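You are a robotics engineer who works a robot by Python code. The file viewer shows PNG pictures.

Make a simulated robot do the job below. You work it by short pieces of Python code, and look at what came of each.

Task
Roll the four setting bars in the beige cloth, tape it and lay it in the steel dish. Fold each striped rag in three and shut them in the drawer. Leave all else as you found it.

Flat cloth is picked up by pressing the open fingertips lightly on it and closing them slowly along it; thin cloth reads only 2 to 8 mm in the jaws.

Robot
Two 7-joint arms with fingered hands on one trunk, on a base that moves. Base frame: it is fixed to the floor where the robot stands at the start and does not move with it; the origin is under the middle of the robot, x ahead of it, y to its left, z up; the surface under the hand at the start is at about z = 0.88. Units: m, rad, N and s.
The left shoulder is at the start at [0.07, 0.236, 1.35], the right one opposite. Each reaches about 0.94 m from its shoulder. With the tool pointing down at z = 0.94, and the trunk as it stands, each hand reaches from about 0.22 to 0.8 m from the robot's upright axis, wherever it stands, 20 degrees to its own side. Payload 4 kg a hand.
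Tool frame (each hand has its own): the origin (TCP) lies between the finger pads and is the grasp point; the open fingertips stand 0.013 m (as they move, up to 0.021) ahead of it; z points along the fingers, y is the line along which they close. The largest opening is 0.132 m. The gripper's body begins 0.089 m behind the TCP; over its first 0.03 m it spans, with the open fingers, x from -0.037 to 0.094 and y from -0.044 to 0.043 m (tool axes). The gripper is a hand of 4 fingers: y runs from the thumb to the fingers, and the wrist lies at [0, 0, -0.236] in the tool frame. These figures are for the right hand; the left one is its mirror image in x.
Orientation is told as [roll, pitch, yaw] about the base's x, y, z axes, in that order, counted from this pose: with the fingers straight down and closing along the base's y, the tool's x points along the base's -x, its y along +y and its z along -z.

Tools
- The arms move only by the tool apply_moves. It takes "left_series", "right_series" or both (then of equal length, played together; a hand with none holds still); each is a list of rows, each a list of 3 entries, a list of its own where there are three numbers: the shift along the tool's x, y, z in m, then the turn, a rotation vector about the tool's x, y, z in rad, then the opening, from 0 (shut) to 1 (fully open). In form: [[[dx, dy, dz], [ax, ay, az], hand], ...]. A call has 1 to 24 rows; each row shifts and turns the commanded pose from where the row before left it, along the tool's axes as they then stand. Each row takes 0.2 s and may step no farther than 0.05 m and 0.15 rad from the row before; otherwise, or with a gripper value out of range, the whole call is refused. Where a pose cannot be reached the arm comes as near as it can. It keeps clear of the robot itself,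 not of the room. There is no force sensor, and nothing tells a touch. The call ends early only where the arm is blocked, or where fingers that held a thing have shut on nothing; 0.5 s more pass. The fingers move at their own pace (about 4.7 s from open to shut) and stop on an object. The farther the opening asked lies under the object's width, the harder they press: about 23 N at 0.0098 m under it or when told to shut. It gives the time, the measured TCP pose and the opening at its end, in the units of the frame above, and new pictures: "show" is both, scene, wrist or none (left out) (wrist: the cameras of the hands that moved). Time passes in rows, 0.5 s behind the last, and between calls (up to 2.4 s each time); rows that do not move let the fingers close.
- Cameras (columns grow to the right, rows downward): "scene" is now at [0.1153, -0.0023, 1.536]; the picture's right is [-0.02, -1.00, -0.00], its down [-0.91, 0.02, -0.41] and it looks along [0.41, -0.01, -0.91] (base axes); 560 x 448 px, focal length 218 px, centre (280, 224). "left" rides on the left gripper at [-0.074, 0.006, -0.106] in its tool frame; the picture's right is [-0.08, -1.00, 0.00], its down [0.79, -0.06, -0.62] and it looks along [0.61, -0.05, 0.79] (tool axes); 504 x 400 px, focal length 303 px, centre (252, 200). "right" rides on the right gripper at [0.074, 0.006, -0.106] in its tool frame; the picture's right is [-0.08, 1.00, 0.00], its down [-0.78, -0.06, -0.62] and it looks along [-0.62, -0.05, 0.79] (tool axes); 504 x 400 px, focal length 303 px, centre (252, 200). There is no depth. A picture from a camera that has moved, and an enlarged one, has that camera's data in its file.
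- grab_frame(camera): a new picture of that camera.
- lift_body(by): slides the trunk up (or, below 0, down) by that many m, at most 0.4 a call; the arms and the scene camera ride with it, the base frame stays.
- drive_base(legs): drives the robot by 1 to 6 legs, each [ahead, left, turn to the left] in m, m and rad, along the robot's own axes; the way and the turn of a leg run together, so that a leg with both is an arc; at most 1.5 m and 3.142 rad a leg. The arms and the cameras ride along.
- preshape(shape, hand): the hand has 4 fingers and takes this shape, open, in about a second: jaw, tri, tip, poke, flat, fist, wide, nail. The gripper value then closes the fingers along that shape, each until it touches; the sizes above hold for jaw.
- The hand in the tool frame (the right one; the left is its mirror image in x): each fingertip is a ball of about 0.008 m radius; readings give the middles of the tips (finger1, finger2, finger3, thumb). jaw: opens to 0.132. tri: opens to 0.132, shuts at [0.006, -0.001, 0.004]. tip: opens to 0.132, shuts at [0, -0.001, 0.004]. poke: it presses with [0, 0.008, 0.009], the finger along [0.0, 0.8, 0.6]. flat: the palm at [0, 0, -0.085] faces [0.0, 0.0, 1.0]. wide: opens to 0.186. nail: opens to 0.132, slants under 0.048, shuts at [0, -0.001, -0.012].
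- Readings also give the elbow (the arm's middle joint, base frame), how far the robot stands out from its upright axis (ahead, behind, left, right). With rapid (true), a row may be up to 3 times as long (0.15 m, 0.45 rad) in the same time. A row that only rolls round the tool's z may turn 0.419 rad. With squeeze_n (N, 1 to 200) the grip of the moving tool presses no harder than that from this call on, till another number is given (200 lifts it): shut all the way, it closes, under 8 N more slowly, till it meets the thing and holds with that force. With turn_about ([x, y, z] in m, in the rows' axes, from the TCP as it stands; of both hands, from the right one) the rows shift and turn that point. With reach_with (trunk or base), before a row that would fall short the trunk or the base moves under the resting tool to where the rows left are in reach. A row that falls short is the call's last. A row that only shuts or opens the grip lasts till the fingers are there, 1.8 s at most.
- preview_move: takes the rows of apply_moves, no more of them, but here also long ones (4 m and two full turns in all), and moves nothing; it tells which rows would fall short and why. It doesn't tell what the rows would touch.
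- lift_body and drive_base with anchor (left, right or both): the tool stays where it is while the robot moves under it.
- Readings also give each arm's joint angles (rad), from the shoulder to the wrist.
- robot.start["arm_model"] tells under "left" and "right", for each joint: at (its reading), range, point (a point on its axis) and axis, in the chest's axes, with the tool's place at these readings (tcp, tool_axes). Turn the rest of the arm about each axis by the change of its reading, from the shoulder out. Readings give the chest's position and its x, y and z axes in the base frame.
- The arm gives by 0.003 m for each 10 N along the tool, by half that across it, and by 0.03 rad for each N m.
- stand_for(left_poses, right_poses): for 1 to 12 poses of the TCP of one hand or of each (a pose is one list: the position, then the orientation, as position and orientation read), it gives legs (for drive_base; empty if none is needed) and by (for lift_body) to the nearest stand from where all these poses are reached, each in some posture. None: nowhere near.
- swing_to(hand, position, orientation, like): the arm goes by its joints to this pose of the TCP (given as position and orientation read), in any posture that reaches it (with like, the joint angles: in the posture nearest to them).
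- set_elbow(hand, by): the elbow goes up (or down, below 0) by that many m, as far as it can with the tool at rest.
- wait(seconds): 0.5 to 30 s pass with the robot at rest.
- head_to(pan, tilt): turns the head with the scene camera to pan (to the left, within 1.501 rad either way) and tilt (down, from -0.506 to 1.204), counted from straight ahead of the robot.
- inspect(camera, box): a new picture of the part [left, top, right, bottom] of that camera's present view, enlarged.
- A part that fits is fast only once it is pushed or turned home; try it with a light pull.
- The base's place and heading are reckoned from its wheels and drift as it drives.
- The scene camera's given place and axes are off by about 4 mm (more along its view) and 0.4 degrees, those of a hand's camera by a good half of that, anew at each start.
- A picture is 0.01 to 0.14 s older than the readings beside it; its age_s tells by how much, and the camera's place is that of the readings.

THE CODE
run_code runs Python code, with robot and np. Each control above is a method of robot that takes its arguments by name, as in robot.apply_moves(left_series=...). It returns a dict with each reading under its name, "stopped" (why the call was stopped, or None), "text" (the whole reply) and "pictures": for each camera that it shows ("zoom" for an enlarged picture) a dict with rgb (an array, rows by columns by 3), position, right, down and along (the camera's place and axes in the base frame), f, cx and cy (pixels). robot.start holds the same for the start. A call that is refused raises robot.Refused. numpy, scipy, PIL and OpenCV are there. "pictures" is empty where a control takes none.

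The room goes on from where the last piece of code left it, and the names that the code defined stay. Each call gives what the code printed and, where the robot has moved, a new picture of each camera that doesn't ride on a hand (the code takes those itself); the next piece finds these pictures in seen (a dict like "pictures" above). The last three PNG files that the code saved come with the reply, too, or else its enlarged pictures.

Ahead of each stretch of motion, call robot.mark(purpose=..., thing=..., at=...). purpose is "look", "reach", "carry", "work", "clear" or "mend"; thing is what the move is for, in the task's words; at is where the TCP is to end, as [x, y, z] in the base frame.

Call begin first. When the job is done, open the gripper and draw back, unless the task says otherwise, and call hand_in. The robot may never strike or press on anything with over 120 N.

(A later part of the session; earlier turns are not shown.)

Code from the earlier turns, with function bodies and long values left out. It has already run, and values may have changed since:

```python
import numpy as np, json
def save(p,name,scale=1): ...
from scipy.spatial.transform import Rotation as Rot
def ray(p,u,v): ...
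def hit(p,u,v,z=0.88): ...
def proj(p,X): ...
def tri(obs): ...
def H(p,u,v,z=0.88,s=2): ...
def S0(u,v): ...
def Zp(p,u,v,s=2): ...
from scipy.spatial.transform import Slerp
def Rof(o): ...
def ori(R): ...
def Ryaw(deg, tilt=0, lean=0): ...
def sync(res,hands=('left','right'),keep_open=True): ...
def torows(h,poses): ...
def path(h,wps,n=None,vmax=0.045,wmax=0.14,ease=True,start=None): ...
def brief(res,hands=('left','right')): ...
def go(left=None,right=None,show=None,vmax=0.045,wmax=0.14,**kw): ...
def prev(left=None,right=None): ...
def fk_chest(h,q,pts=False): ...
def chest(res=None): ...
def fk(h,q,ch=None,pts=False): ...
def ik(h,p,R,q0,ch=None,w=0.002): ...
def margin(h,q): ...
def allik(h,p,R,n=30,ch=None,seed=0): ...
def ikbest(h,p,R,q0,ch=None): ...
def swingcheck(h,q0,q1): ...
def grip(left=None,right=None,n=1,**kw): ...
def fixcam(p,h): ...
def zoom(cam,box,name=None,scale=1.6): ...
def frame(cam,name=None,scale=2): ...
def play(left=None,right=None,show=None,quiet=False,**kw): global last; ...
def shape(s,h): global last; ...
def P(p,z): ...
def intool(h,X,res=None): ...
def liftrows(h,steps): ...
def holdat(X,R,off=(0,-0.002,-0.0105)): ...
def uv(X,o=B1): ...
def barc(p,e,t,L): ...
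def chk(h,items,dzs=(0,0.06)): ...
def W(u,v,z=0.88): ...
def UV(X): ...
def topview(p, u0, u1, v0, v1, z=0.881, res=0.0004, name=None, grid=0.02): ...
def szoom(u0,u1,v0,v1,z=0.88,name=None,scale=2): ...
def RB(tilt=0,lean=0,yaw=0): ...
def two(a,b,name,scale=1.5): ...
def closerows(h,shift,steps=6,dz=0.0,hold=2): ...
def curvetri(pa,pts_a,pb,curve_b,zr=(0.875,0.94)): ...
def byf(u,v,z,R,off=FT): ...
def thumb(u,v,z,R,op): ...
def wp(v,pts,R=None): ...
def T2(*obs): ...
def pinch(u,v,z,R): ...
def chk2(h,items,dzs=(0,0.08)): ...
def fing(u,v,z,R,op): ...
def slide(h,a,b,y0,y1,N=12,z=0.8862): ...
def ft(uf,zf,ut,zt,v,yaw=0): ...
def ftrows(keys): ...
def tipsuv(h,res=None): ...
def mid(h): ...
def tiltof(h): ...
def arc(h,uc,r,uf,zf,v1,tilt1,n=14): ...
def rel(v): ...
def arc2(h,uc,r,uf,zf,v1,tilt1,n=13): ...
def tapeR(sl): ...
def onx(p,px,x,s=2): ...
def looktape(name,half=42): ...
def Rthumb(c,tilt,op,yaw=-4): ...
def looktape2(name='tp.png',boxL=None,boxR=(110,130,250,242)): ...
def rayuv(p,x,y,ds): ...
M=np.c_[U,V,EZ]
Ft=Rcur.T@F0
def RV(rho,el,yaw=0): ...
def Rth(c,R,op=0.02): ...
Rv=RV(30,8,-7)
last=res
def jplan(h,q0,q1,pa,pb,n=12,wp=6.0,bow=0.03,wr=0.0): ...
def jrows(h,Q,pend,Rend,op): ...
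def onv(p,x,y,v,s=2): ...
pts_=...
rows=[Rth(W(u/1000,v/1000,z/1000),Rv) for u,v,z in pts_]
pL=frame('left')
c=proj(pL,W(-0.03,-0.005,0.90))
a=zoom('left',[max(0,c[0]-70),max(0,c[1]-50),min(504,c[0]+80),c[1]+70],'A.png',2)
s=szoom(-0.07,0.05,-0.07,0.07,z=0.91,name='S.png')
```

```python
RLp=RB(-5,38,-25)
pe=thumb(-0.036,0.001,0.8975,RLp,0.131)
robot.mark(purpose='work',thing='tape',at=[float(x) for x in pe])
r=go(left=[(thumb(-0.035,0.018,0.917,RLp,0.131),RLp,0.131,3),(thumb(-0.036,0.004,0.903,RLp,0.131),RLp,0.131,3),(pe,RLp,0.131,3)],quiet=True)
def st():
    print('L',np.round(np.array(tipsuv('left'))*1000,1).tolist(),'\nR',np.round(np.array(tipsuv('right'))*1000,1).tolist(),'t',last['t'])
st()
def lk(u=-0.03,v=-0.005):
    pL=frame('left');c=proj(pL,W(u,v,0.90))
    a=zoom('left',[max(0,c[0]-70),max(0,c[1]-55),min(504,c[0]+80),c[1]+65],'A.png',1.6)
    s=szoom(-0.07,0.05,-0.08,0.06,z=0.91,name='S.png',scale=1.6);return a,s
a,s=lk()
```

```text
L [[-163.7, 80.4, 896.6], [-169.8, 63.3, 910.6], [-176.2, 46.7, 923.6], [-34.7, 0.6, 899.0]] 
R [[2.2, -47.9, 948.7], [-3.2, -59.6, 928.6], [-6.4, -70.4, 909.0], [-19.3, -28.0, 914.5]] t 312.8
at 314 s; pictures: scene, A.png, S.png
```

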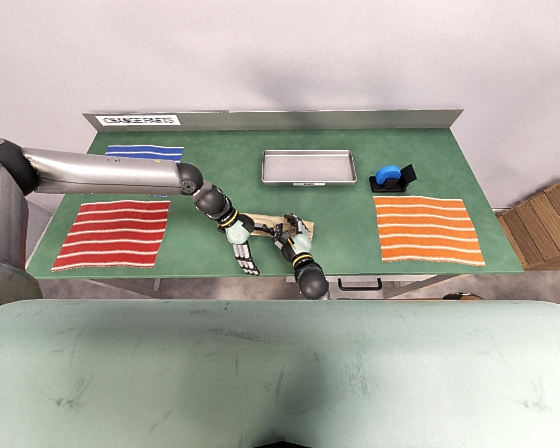

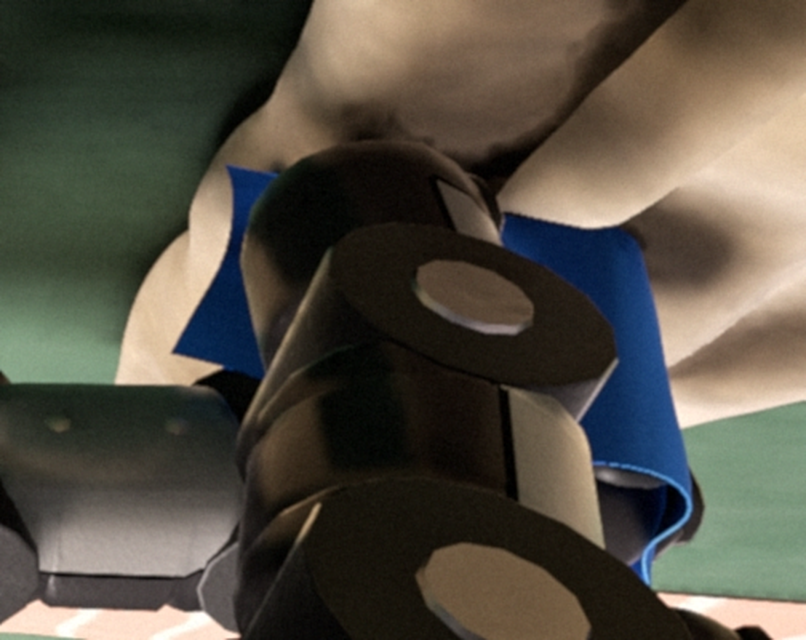

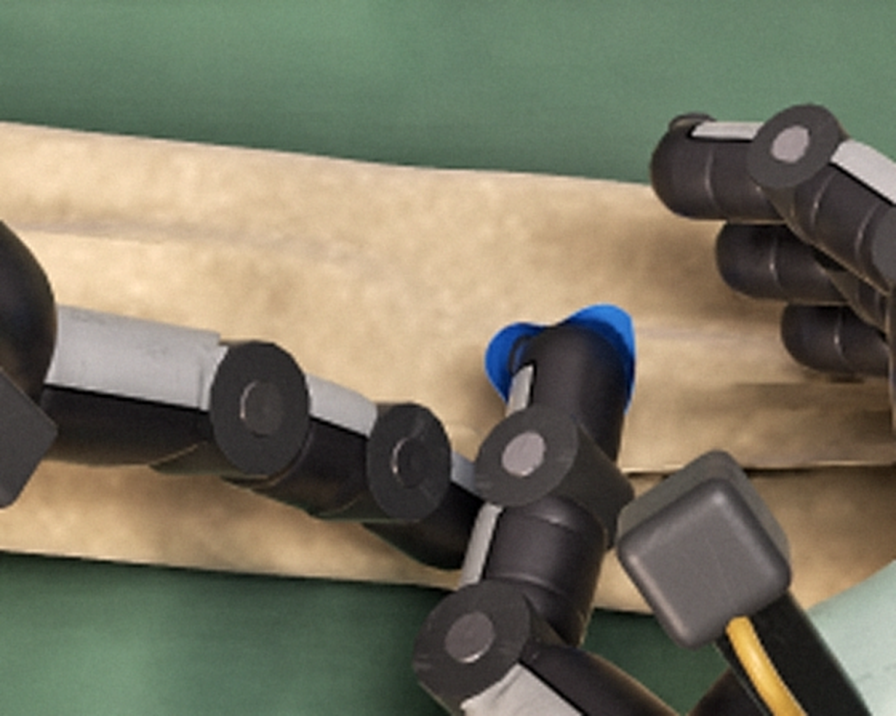

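```python
def RA(Auvz,rho,el,yaw,op=0.02):
    R=RV(rho,el,yaw);F=R@Ft;c=W(*Auvz)-F@np.array([0.008,0.003,0.008]);return Rth(c,R,op)
cb=W(-0.0195,-0.0265,0.9155);A0=UV(cb+(Rv@Ft)@np.array([0.008,0.003,0.008]));print(A0)
rows=[RA(A0+np.array([0.004,0,0.001])*s,30-3*s,8+8*s,-7+45*s) for s in (0.07,0.2,0.35,0.5,0.65,0.8,0.93,1)]
t=robot.preview_move(right_series=torows('right',rows))['text'];print(t)
robot.mark(purpose='work',thing='tape',at=[float(x) for x in rows[-1][0]])
r=play(right=rows,quiet=True);st();print(last['right_joint angles'])
a,s=lk()
```

```text
[-0.0119 -0.022   0.9079]
every row is in reach
right fingertips at the last pose, as now bent (base frame): [[0.335, 0.1, 0.946], [0.339, 0.088, 0.926], [0.342, 0.077, 0.906], [0.302, 0.093, 0.916]]
L [[-163.5, 80.0, 896.2], [-169.7, 63.0, 910.2], [-176.1, 46.4, 923.2], [-34.3, 0.4, 899.6]] 
R [[25.0, -30.4, 946.4], [26.3, -43.4, 926.6], [28.7, -54.3, 906.8], [-9.2, -33.9, 917.9]] t 316.0
[0.766, 0.894, -1.646, 1.894, 0.04, -0.056, 2.112]
at 316 s; pictures: scene, A.png, S.png
```

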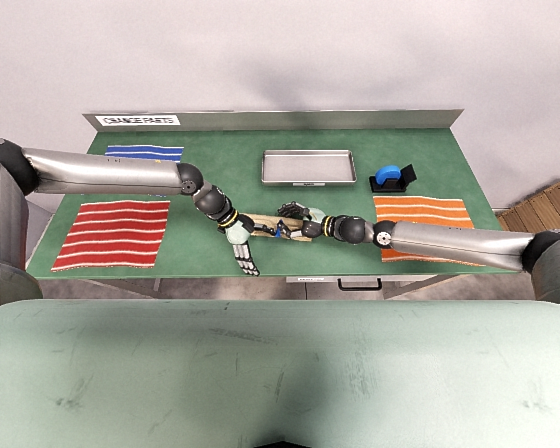

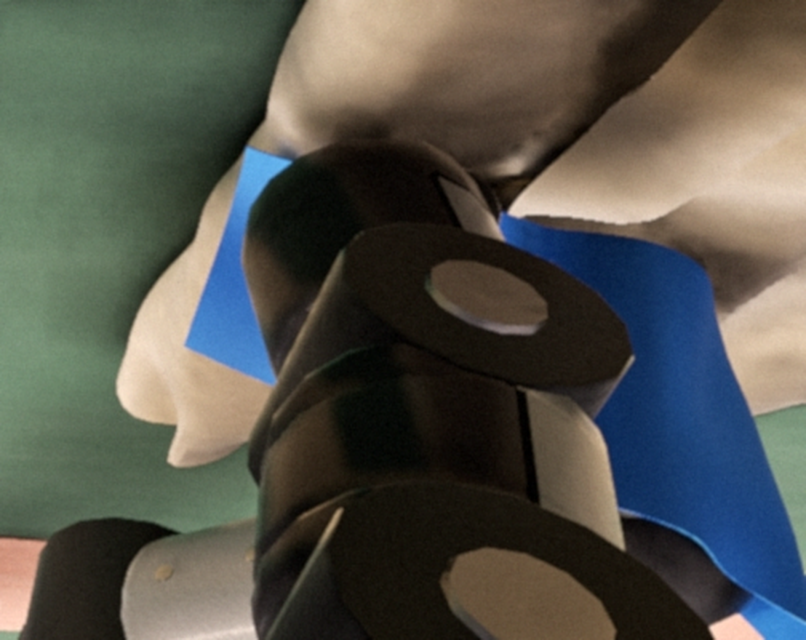

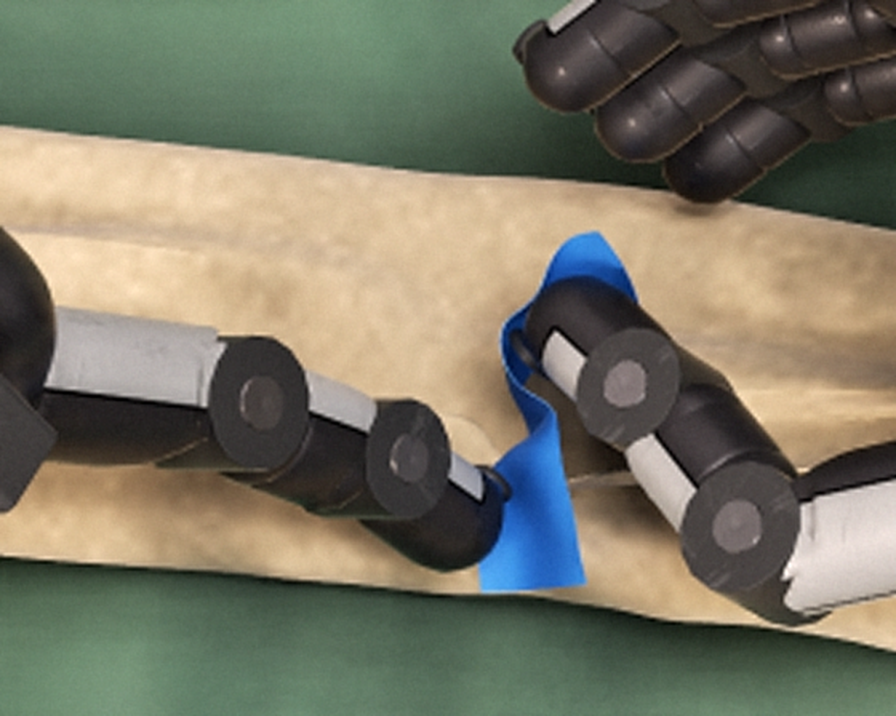

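```python
s2=szoom(-0.10,0.08,-0.20,0.14,z=0.89,name='S2.png')
pR=frame('right','R.png')
topview(s,-0.07,0.04,-0.07,0.07,0.896,0.00014,'T.png',grid=0.01)
print(np.round(M.T@Rof(last['right_orientation']),2),UV(np.array(last['right_position'])))
```

```text
[[-0.08  0.92  0.38]
 [ 0.51 -0.29  0.81]
 [ 0.86  0.26 -0.45]] [ 0.0079 -0.0416  0.9242]
at 316 s; pictures: S2.png, R.png, T.png
```

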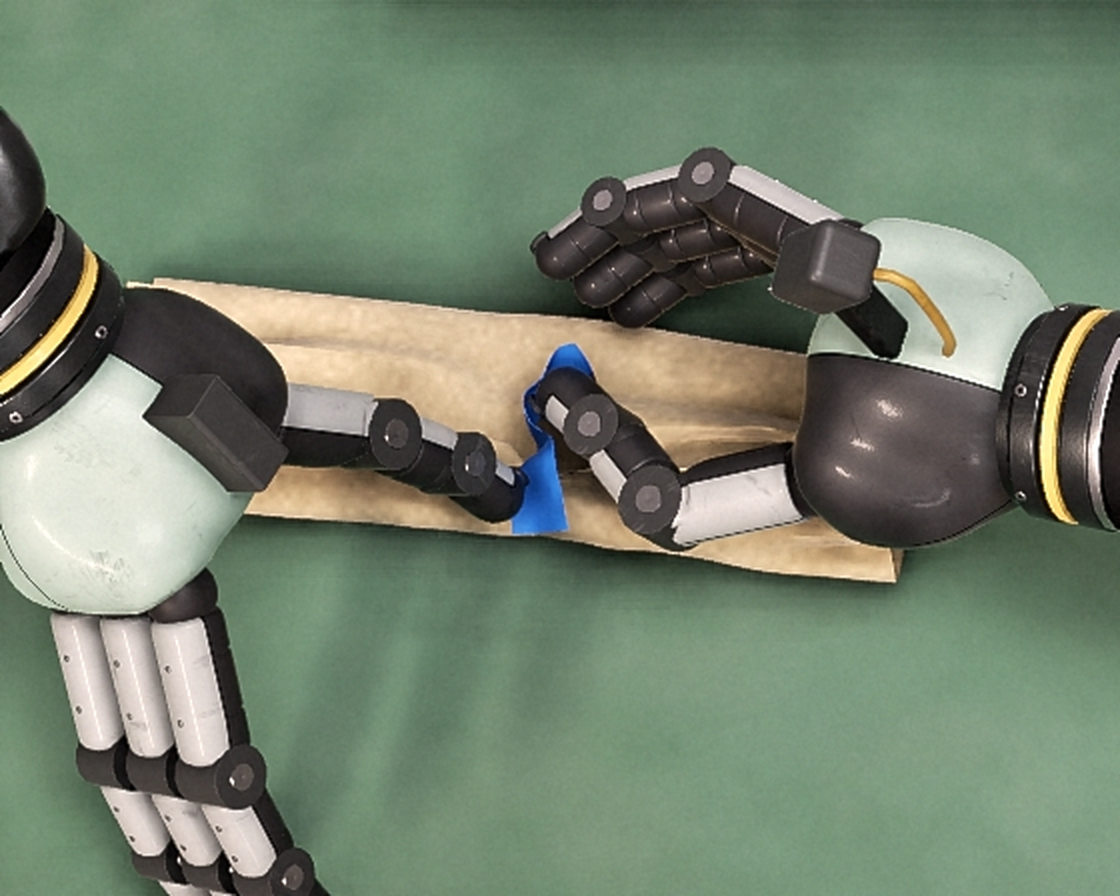

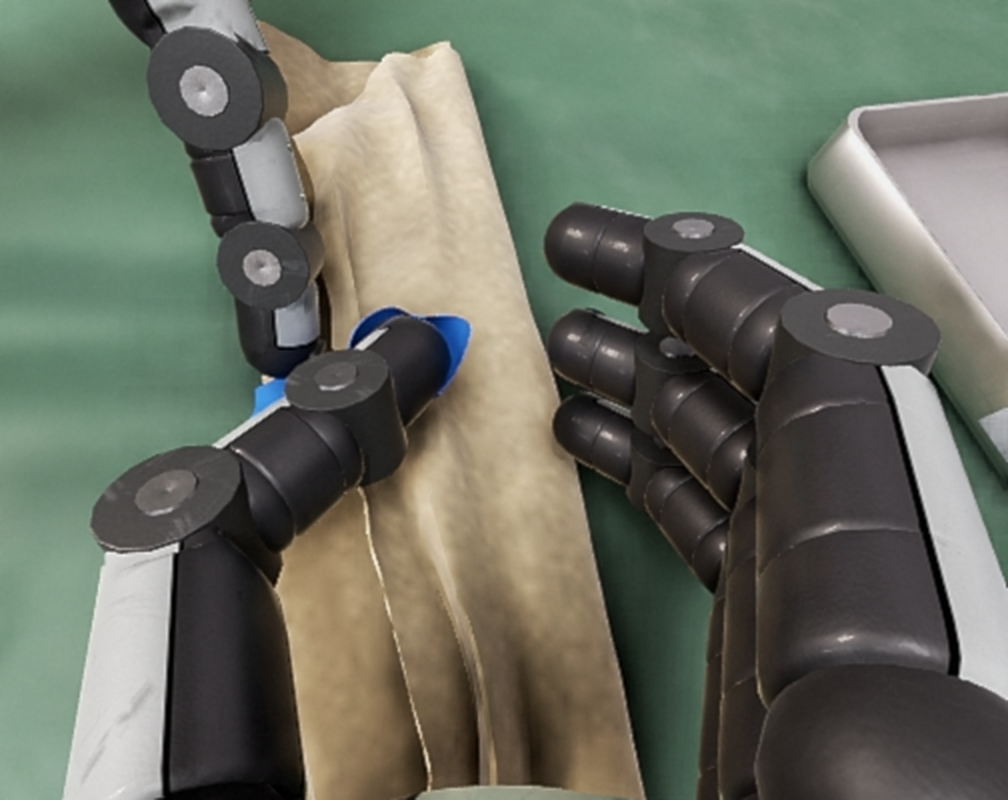

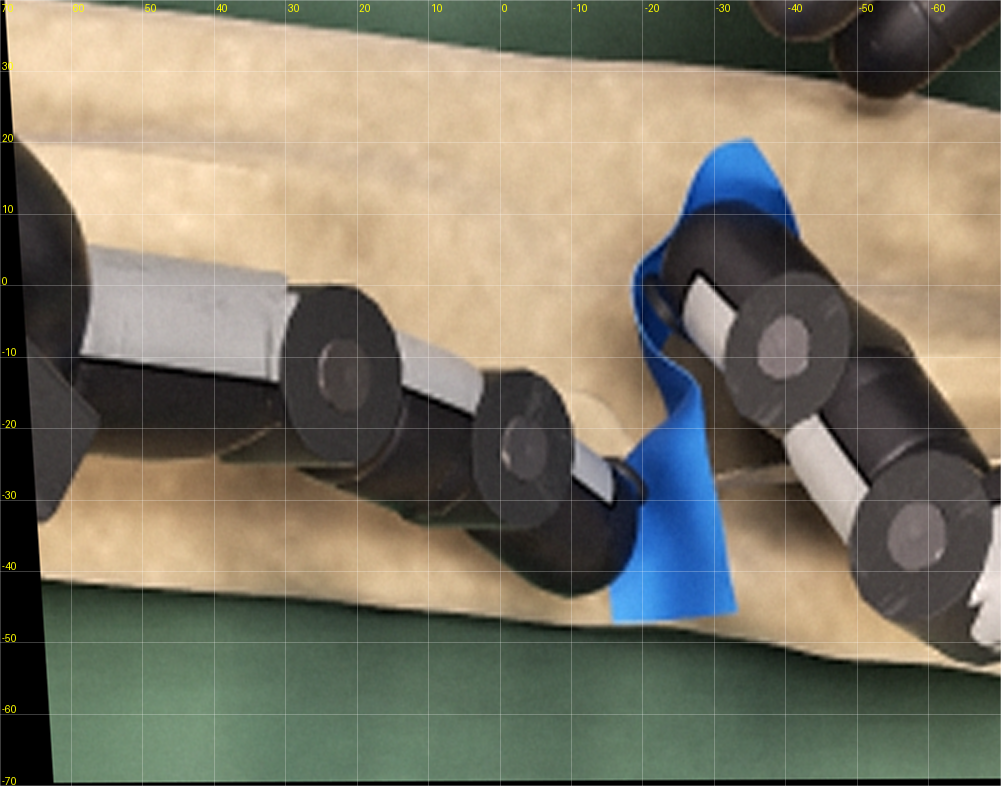

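```python
pts_=[(-36,2,905),(-36.5,0,913),(-37,-6,917),(-37.5,-11,916),(-37.5,-12.5,911),(-37.5,-13,906),(-37.5,-13,902),(-37.5,-13,899),(-37.5,-13,897.5)]
rows=[(thumb(u/1000,v/1000,z/1000,RLp,0.131),RLp,0.131/0.132) for u,v,z in pts_]
robot.mark(purpose='work',thing='tape',at=[float(x) for x in rows[-1][0]])
r=play(left=rows,quiet=True);st()
a,s=lk(-0.025,-0.015)
```

```text
L [[-164.8, 65.8, 897.2], [-170.9, 48.7, 911.2], [-177.3, 32.1, 924.2], [-35.9, -13.9, 898.9]] 
R [[24.9, -29.8, 945.7], [26.2, -42.8, 925.8], [28.6, -53.7, 906.0], [-9.1, -32.3, 916.0]] t 318.3
at 318 s; pictures: scene, A.png, S.png
```

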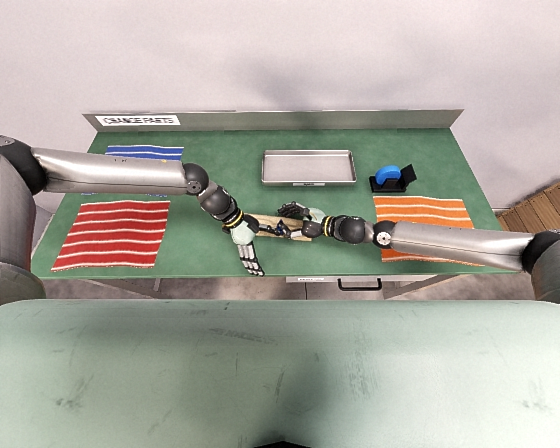

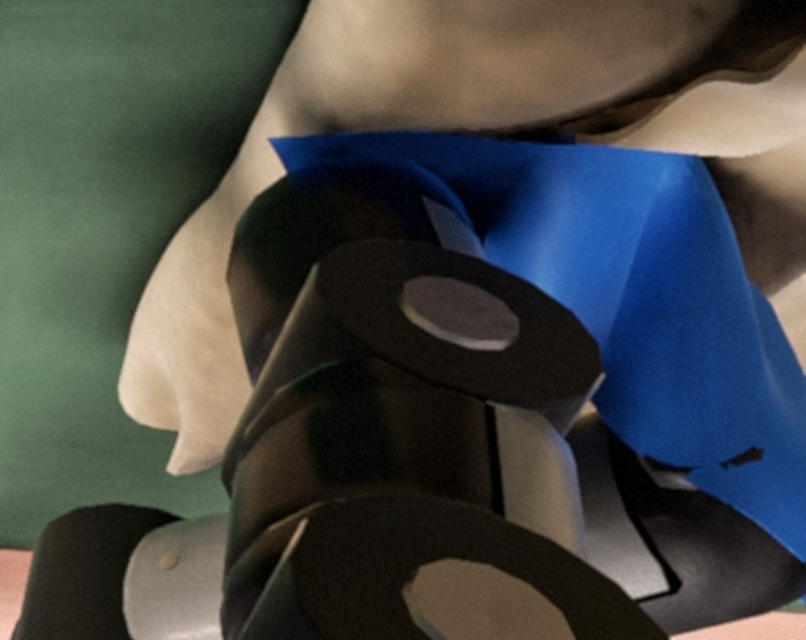

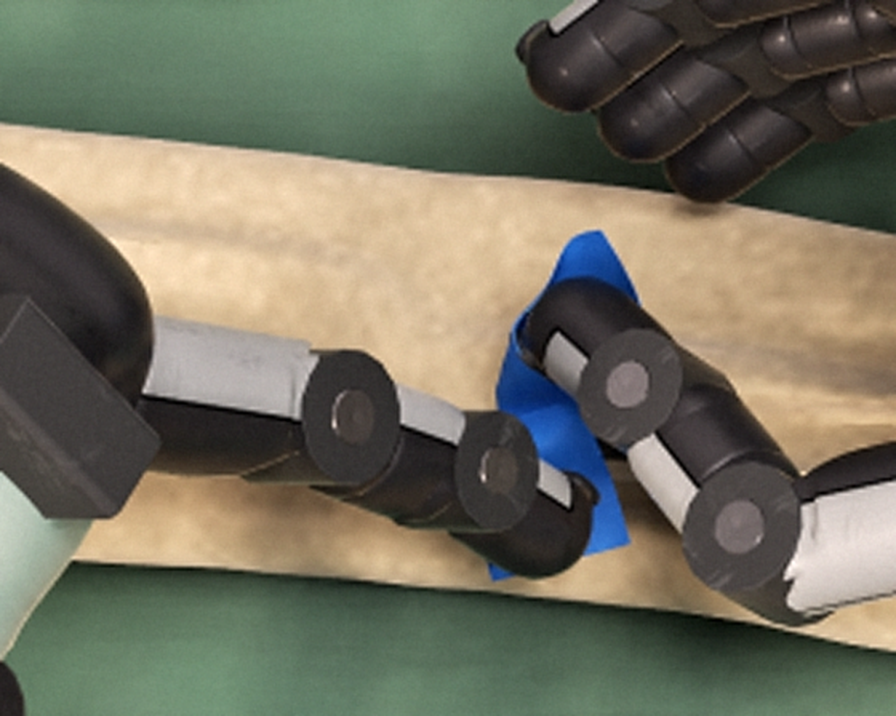

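```python
q=np.array(last['right_joint angles'])
A1=A0+np.array([0.004,0,0.001])
for rho,el,yaw,du in [(27,16,38,0),(28,17,55,0),(30,18,75,0),(32,20,95,0),(36,22,110,0.002),(42,25,125,0.004),(50,28,140,0.008),(58,30,155,0.012),(65,30,170,0.02)]:
    p,R_,_=RA(A1+[du,0,0.003],rho,el,yaw);q,e=ikbest('right',p,R_,q);pts=fk('right',q,None,True)[2]
    tips=[UV(p+R_@np.array(t)) for t in last['right_fingertips']]
    print(yaw,np.round(q,2),round(e,4),'m',round(margin('right',q).min(),2),'elb',np.round(UV(pts[3]),2),'tips',np.round(np.array(tips)*1000).astype(int).tolist(),'cam',np.round(UV(p+R_@np.array([0.084,0.006,-0.106]))*1000))
```

```text
38 [ 0.42  0.85 -1.17  1.88 -0.23 -0.07  1.97] 0.0 m 0.63 elb [-0.27 -0.51  1.16] tips [[25, -28, 950], [26, -41, 930], [29, -52, 910], [-9, -30, 920]] cam [ -34.  -84. 1048.]
55 [ 0.68  0.81 -1.3   1.71 -0.46  0.21  1.94] 0.0 m 0.8 elb [-0.21 -0.5   1.18] tips [[25, -17, 950], [30, -30, 930], [36, -40, 910], [-6, -30, 920]] cam [ -15.  -86. 1049.]
75 [ 1.03  0.66 -1.62  1.47 -0.59  0.55  1.82] 0.0 m 0.88 elb [-0.13 -0.45  1.23] tips [[20, -5, 950], [30, -15, 931], [39, -23, 912], [-4, -29, 920]] cam [   4.  -81. 1051.]
95 [ 1.25  0.4  -1.89  1.17 -0.74  0.87  1.6 ] 0.0 m 0.68 elb [-0.07 -0.37  1.27] tips [[11, 5, 950], [24, -2, 931], [37, -6, 913], [-2, -27, 921]] cam [  19.  -68. 1054.]
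110 [ 1.36  0.16 -2.11  0.94 -0.85  1.09  1.34] 0.0 m 0.46 elb [-0.05 -0.29  1.29] tips [[2, 10, 950], [18, 7, 933], [32, 6, 916], [0, -25, 921]] cam [  22.  -58. 1057.]
125 [ 1.43 -0.06 -2.34  0.81 -0.88  1.24  1.09] 0.0002 m 0.22 elb [-0.05 -0.22  1.31] tips [[-10, 10, 950], [8, 12, 935], [24, 16, 919], [2, -23, 922]] cam [  18.  -50. 1060.]
140 [ 1.49 -0.21 -2.5   0.79 -0.89  1.28  0.83] 0.0004 m 0.07 elb [-0.05 -0.18  1.33] tips [[-21, 4, 950], [-3, 13, 937], [13, 22, 924], [5, -22, 923]] cam [  12.  -51. 1060.]
155 [ 1.51 -0.31 -2.56  0.77 -1.04  1.24  0.43] 0.0017 m 0.01 elb [-0.06 -0.14  1.34] tips [[-27, -8, 949], [-12, 7, 939], [1, 22, 928], [8, -21, 923]] cam [  13.  -60. 1058.]
170 [ 1.51 -0.37 -2.56  0.74 -1.21  1.17 -0.02] 0.0099 m 0.01 elb [-0.07 -0.12  1.34] tips [[-22, -22, 949], [-13, -2, 941], [-5, 17, 932], [15, -21, 923]] cam [  30.  -70. 1054.]
at 318 s; pictures: none, as the robot has not moved
```

```python
S_=np.linspace(0,1,12)[1:];S_=(1-np.cos(np.pi*S_))/2*0.4+0.6*S_
rows=[RA(A1+np.array([0.010,-0.002,0.004])*s**1.3,27+9*s,16+6*s,38+74*s) for s in S_]
rl=[(thumb(-0.0375,-0.013,0.8968,RLp,0.131),RLp,0.131/0.132)]
robot.mark(purpose='work',thing='tape',at=[float(x) for x in rows[-1][0]])
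r=play(left=rl,right=rows,quiet=True);st();print(last['right_joint angles'])
a,s=lk(-0.012,-0.015)
```

```text
Traceback (most recent call last):
  File "code187", line 5, in <module>
    r=play(left=rl,right=rows,quiet=True);st();print(last['right_joint angles'])
  File "code22", line 11, in play
    res=robot.apply_moves(**args,**kw); last=res
Refused: row 6 steps farther than a row can; nothing moved
at 318 s; pictures: scene
```

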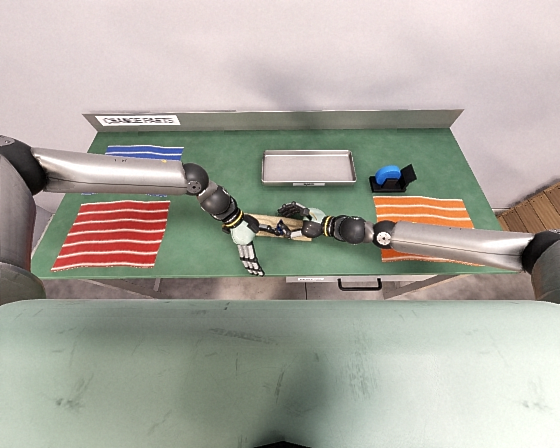

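```python
S_=np.linspace(0,1,14)[1:];S_=(1-np.cos(np.pi*S_))/2*0.4+0.6*S_
rows=[RA(A1+np.array([0.010,-0.002,0.004])*s**1.3,27+9*s,16+6*s,38+74*s) for s in S_]
r=play(left=rl,right=rows,quiet=True);st();print(last['right_joint angles'])
a,s=lk(-0.012,-0.015)
```

```text
L [[-164.5, 65.7, 896.0], [-170.6, 48.6, 910.0], [-177.0, 32.0, 923.1], [-37.5, -12.9, 898.7]] 
R [[8.6, 7.1, 950.0], [24.9, 4.9, 932.8], [39.4, 4.2, 915.4], [8.8, -27.5, 921.0]] t 322.0
[1.412, 0.136, -2.239, 0.97, -0.644, 1.161, 1.473]
at 323 s; pictures: scene, A.png, S.png
```

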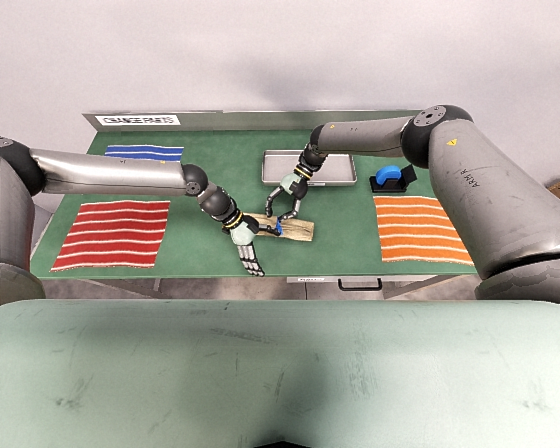

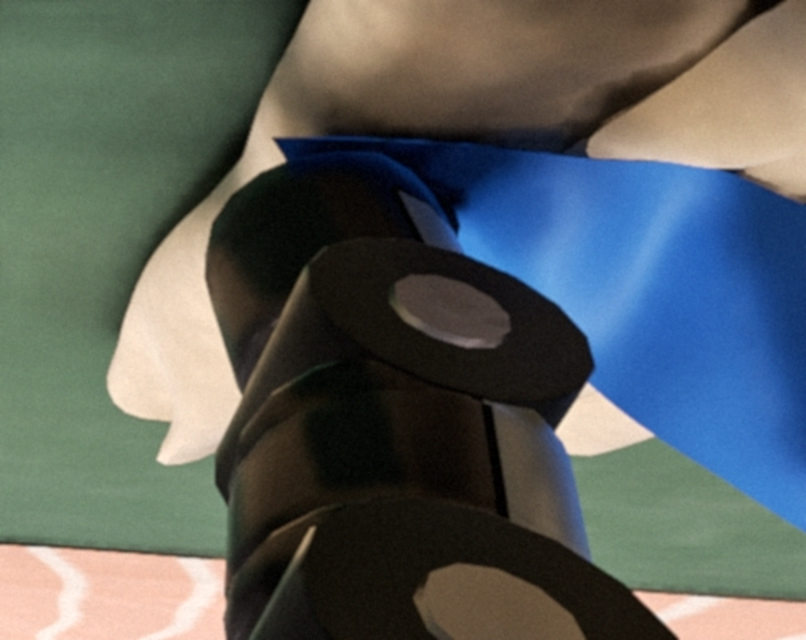

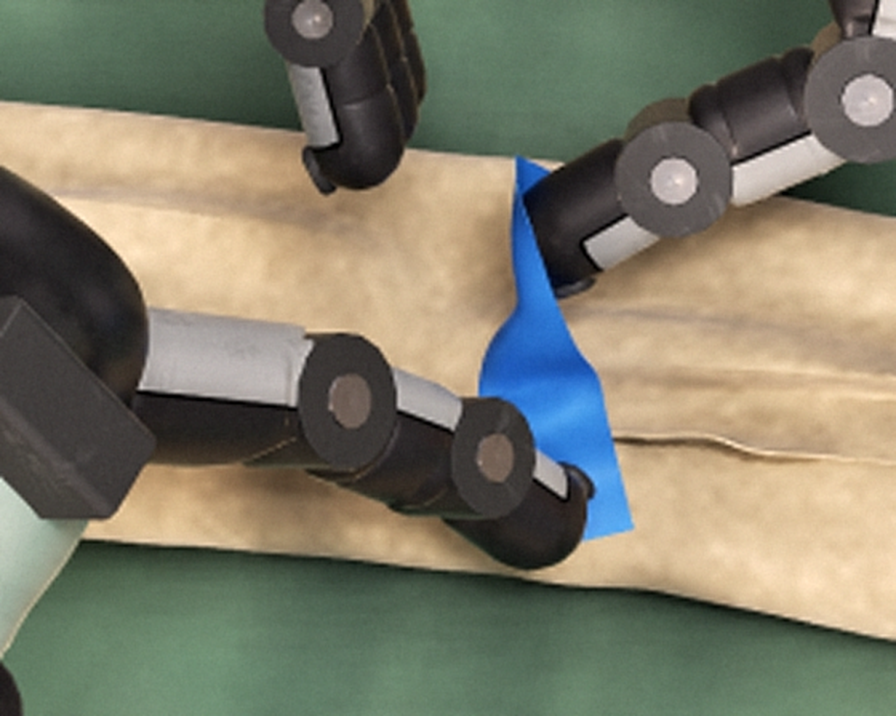

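```python
topview(s,-0.07,0.05,-0.08,0.06,0.896,0.00014,'T.png',grid=0.01)
pR=frame('right');b=zoom('right',[100,90,300,250],'B.png',1.8)
```

```text
at 323 s; pictures: T.png, B.png
```

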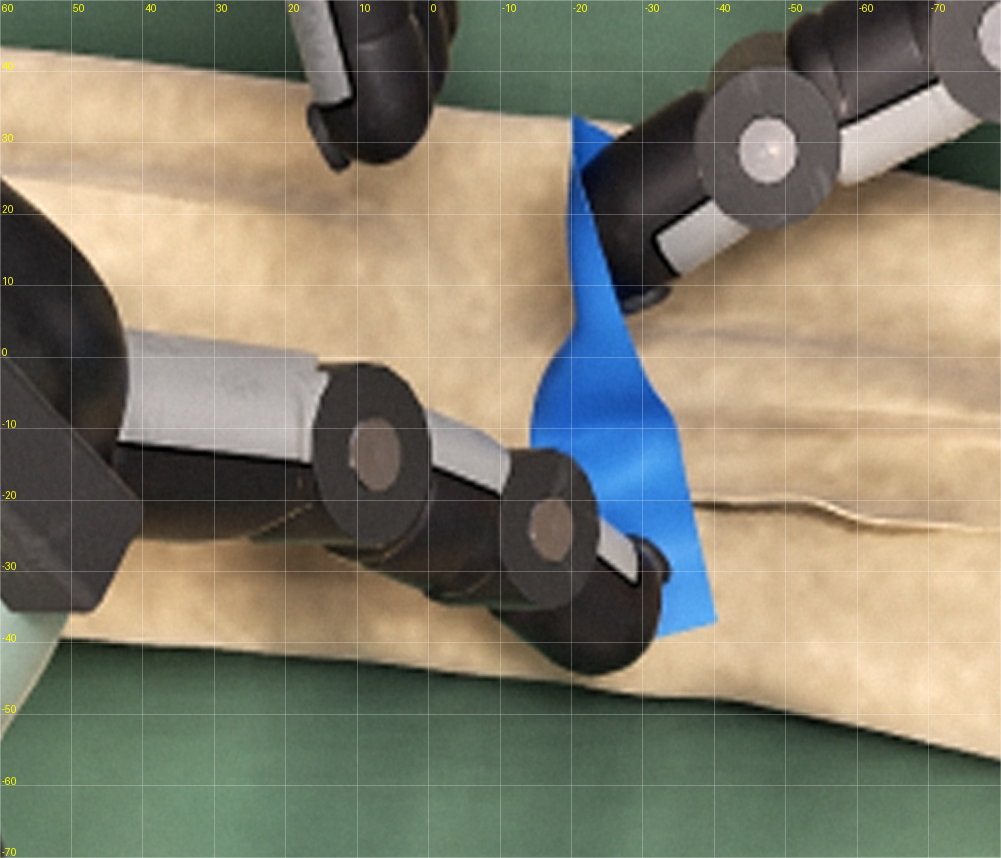

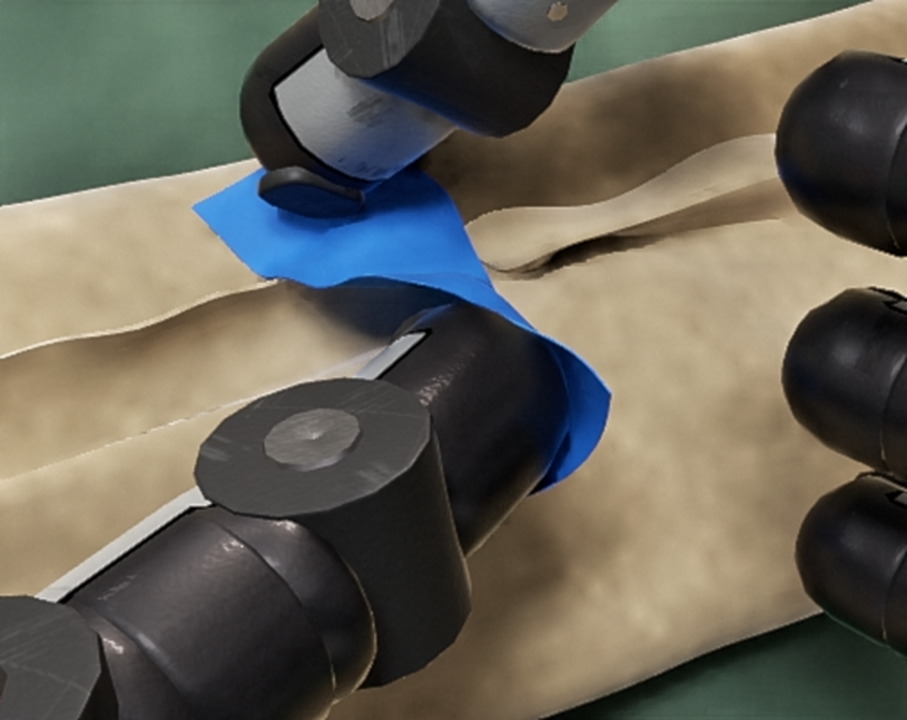

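```python
A2=A1+np.array([0.010,-0.002,0.004])
pts_=[(-37,-13,901),(-34,-13,906),(-28,-13,909),(-21,-13,910),(-15,-12.5,909),(-12.5,-12.5,906),(-12,-12.5,903),(-12,-12.5,901),(-12,-12.5,899.5),(-12,-12.5,899)]
rl=[(thumb(u/1000,v/1000,z/1000,RLp,0.131),RLp,0.131/0.132) for u,v,z in pts_]
rr=[RA(A2+np.array([0,-0.007,-0.006])*min(1,s*1.4),36,22,112) for s in np.linspace(0,1,11)[1:]]
robot.mark(purpose='work',thing='tape',at=[float(x) for x in rl[-1][0]])
r=play(left=rl,right=rr,quiet=True);st()
a,s=lk(-0.005,-0.015);b=zoom('right',[100,90,300,250],'B.png',1.8)
```

```text
L [[-140.0, 66.5, 897.5], [-146.0, 49.4, 911.4], [-152.3, 32.8, 924.4], [-11.1, -12.0, 899.7]] 
R [[8.3, -0.2, 943.9], [24.7, -2.4, 926.7], [39.2, -3.1, 909.3], [8.3, -35.7, 915.7]] t 325.4
at 325 s; pictures: scene, A.png, S.png, B.png
```

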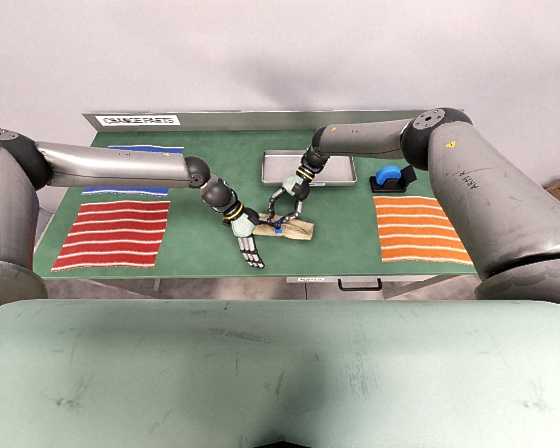

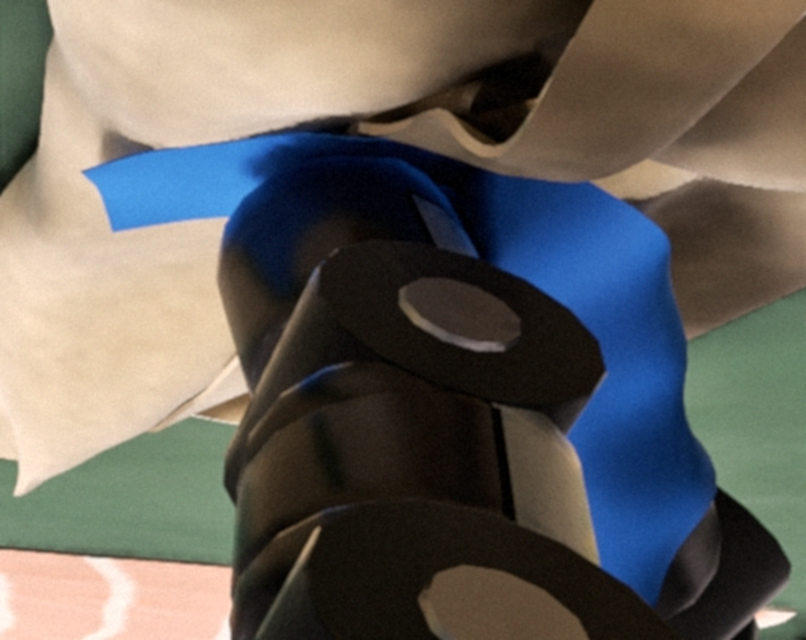

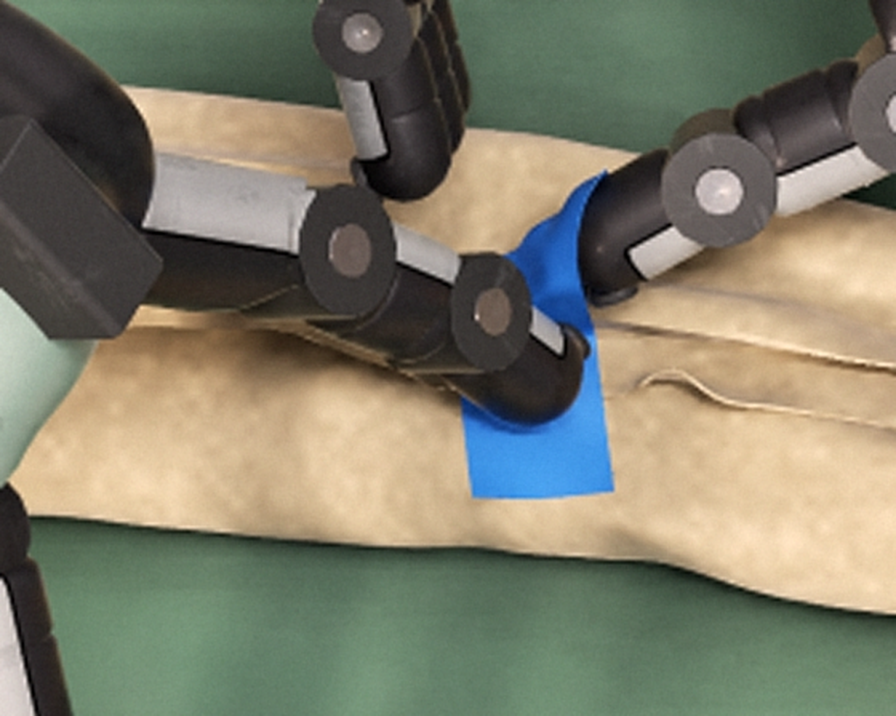

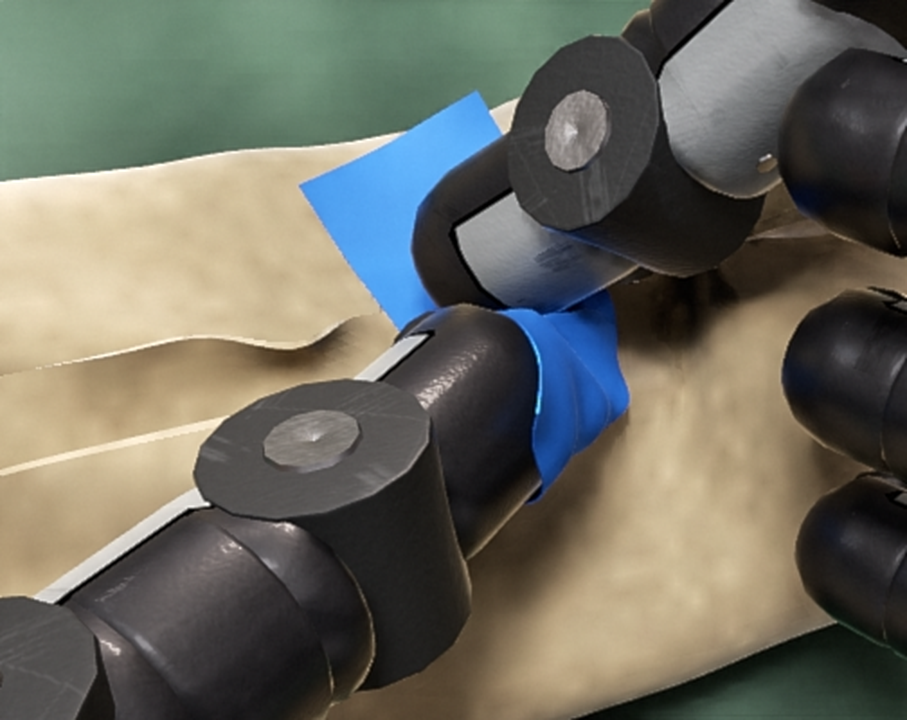

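```python
A3=A2+np.array([0,-0.007,-0.006])
rl=[(thumb(-0.012,-0.0125,0.898,RLp,0.131),RLp,0.131/0.132)]
rr=[RA(A3+np.array([0.016,-0.014,0.006])*s,36+5*s,22+3*s,112+12*s) for s in np.linspace(0,1,11)[1:]]
robot.mark(purpose='work',thing='tape',at=[float(x) for x in rr[-1][0]])
r=play(left=rl,right=rr,quiet=True);st();print(UV(rr[-1][0]+rr[-1][1]@np.array([0,-0.02,0.004])))
a,s=lk(-0.0,-0.015);b=zoom('right',[100,90,300,250],'B.png',1.8)
```

```text
L [[-138.5, 66.9, 896.7], [-144.5, 49.8, 910.7], [-150.9, 33.3, 923.7], [-11.2, -12.0, 899.6]] 
R [[13.5, -13.0, 949.6], [31.4, -11.2, 934.0], [47.1, -8.3, 918.0], [23.7, -46.2, 921.8]] t 328.0
[ 0.0238 -0.0461  0.9231]
at 328 s; pictures: scene, A.png, S.png, B.png
```

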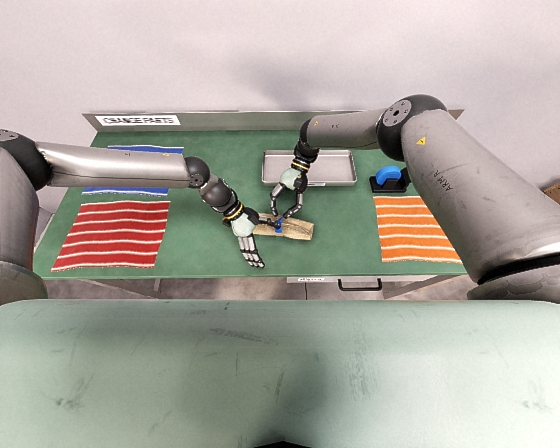

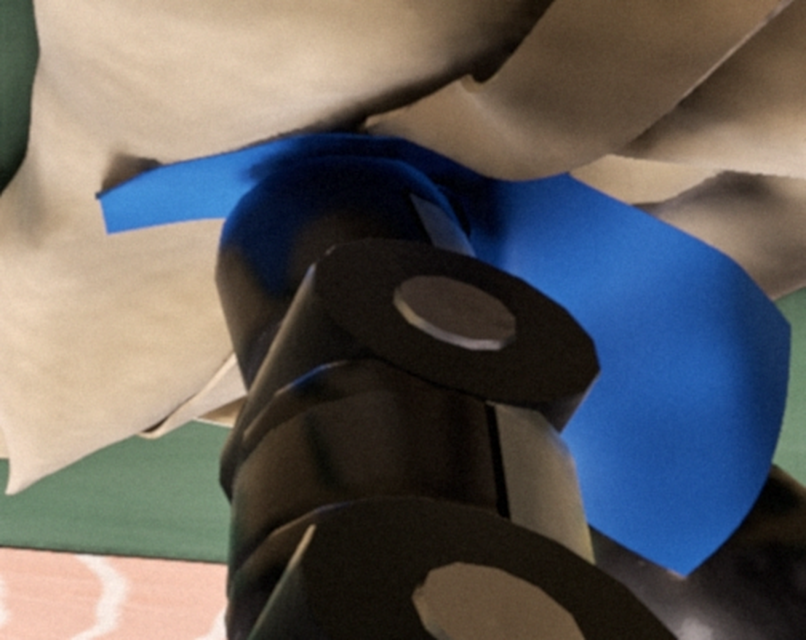

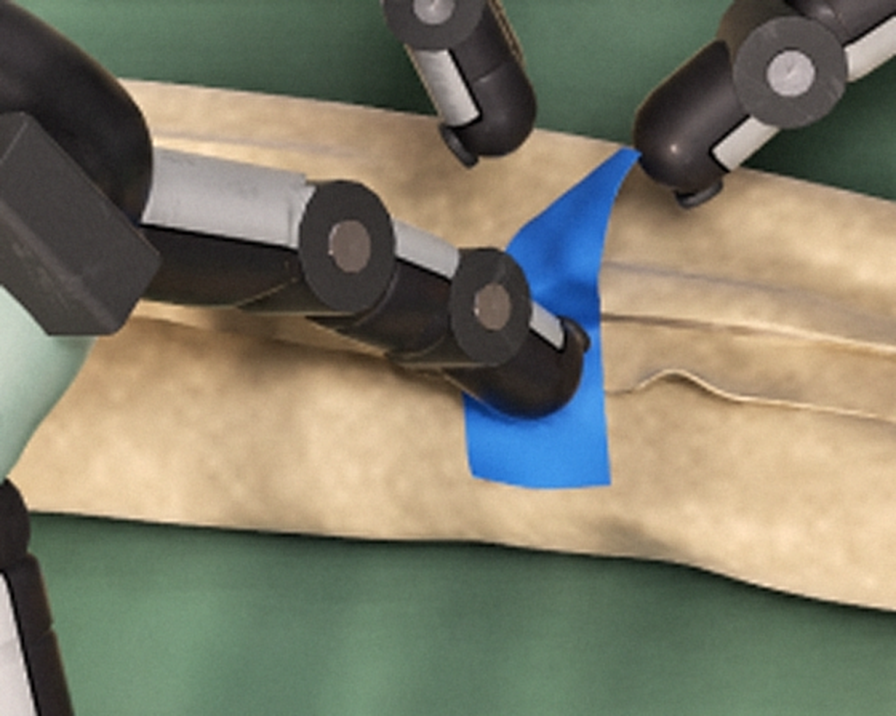

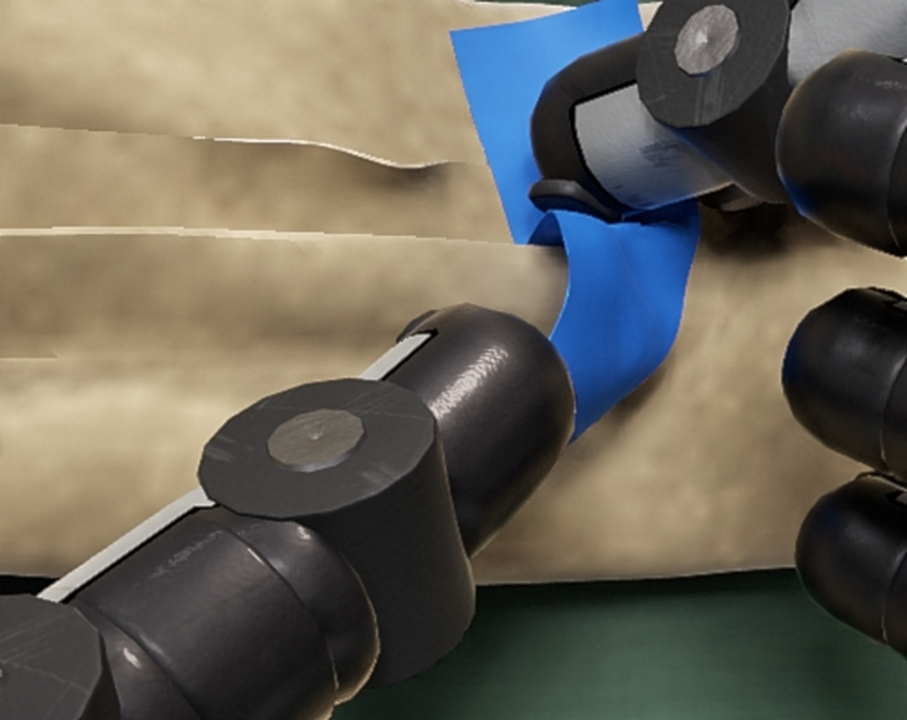

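```python
A4=A3+np.array([0.016,-0.014,0.006])
w1=RA(A4+np.array([0.010,-0.008,0.006]),41,25,124);w2=RA(A4+np.array([0.022,-0.022,0.030]),43,30,124)
RZr=RB(0,yaw=-8)
pend=W(-0.015,-0.125,0.985)
q0=np.array(last['right_joint angles']);q1,e=ikbest('right',pend,RZr,np.array([1.2,0.5,-1.8,2.0,-0.8,-0.2,1.0]));print(np.round(q1,2),e)
sl=Slerp([0,1],Rot.from_matrix(np.array([w2[1],RZr])));q=q0
for s_ in np.linspace(0,1,7):
    q,e=ikbest('right',w2[0]+(pend-w2[0])*s_,sl(s_).as_matrix(),q);print(np.round(q,2),round(e,4),round(margin('right',q).min(),2))
robot.mark(purpose='clear',thing='tape',at=[float(x) for x in w2[0]])
r=go(right=[(w1[0],w1[1],0.02,4),(w2[0],w2[1],0.02,3)],quiet=True);st()
a,s=lk(0.0,-0.015);b=frame('right','B.png',1.8)
```

```text
[ 1.79  0.38 -2.13  1.97 -1.05  0.01  0.11] 1.3154970320310987e-05
[ 1.53 -0.04 -2.42  0.8  -0.92  1.29  1.05] 0.0002 0.14
[ 1.58 -0.01 -2.34  0.93 -1.08  1.09  0.75] 0.0001 0.23
[ 1.64  0.06 -2.25  1.14 -1.1   0.86  0.6 ] 0.0001 0.31
[ 1.7   0.14 -2.2   1.36 -1.09  0.65  0.49] 0.0 0.36
[ 1.75  0.21 -2.17  1.58 -1.07  0.44  0.38] 0.0 0.39
[ 1.78  0.29 -2.15  1.78 -1.06  0.23  0.26] 0.0 0.41
[ 1.79  0.38 -2.13  1.97 -1.05  0.01  0.11] 0.0 0.41
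L [[-138.8, 67.0, 896.8], [-144.9, 49.9, 910.7], [-151.3, 33.3, 923.7], [-10.7, -11.4, 899.7]] 
R [[31.2, -33.0, 977.3], [50.2, -31.7, 962.9], [67.0, -29.4, 948.0], [44.0, -67.5, 952.1]] t 330.1
at 330 s; pictures: scene, A.png, S.png, B.png
```

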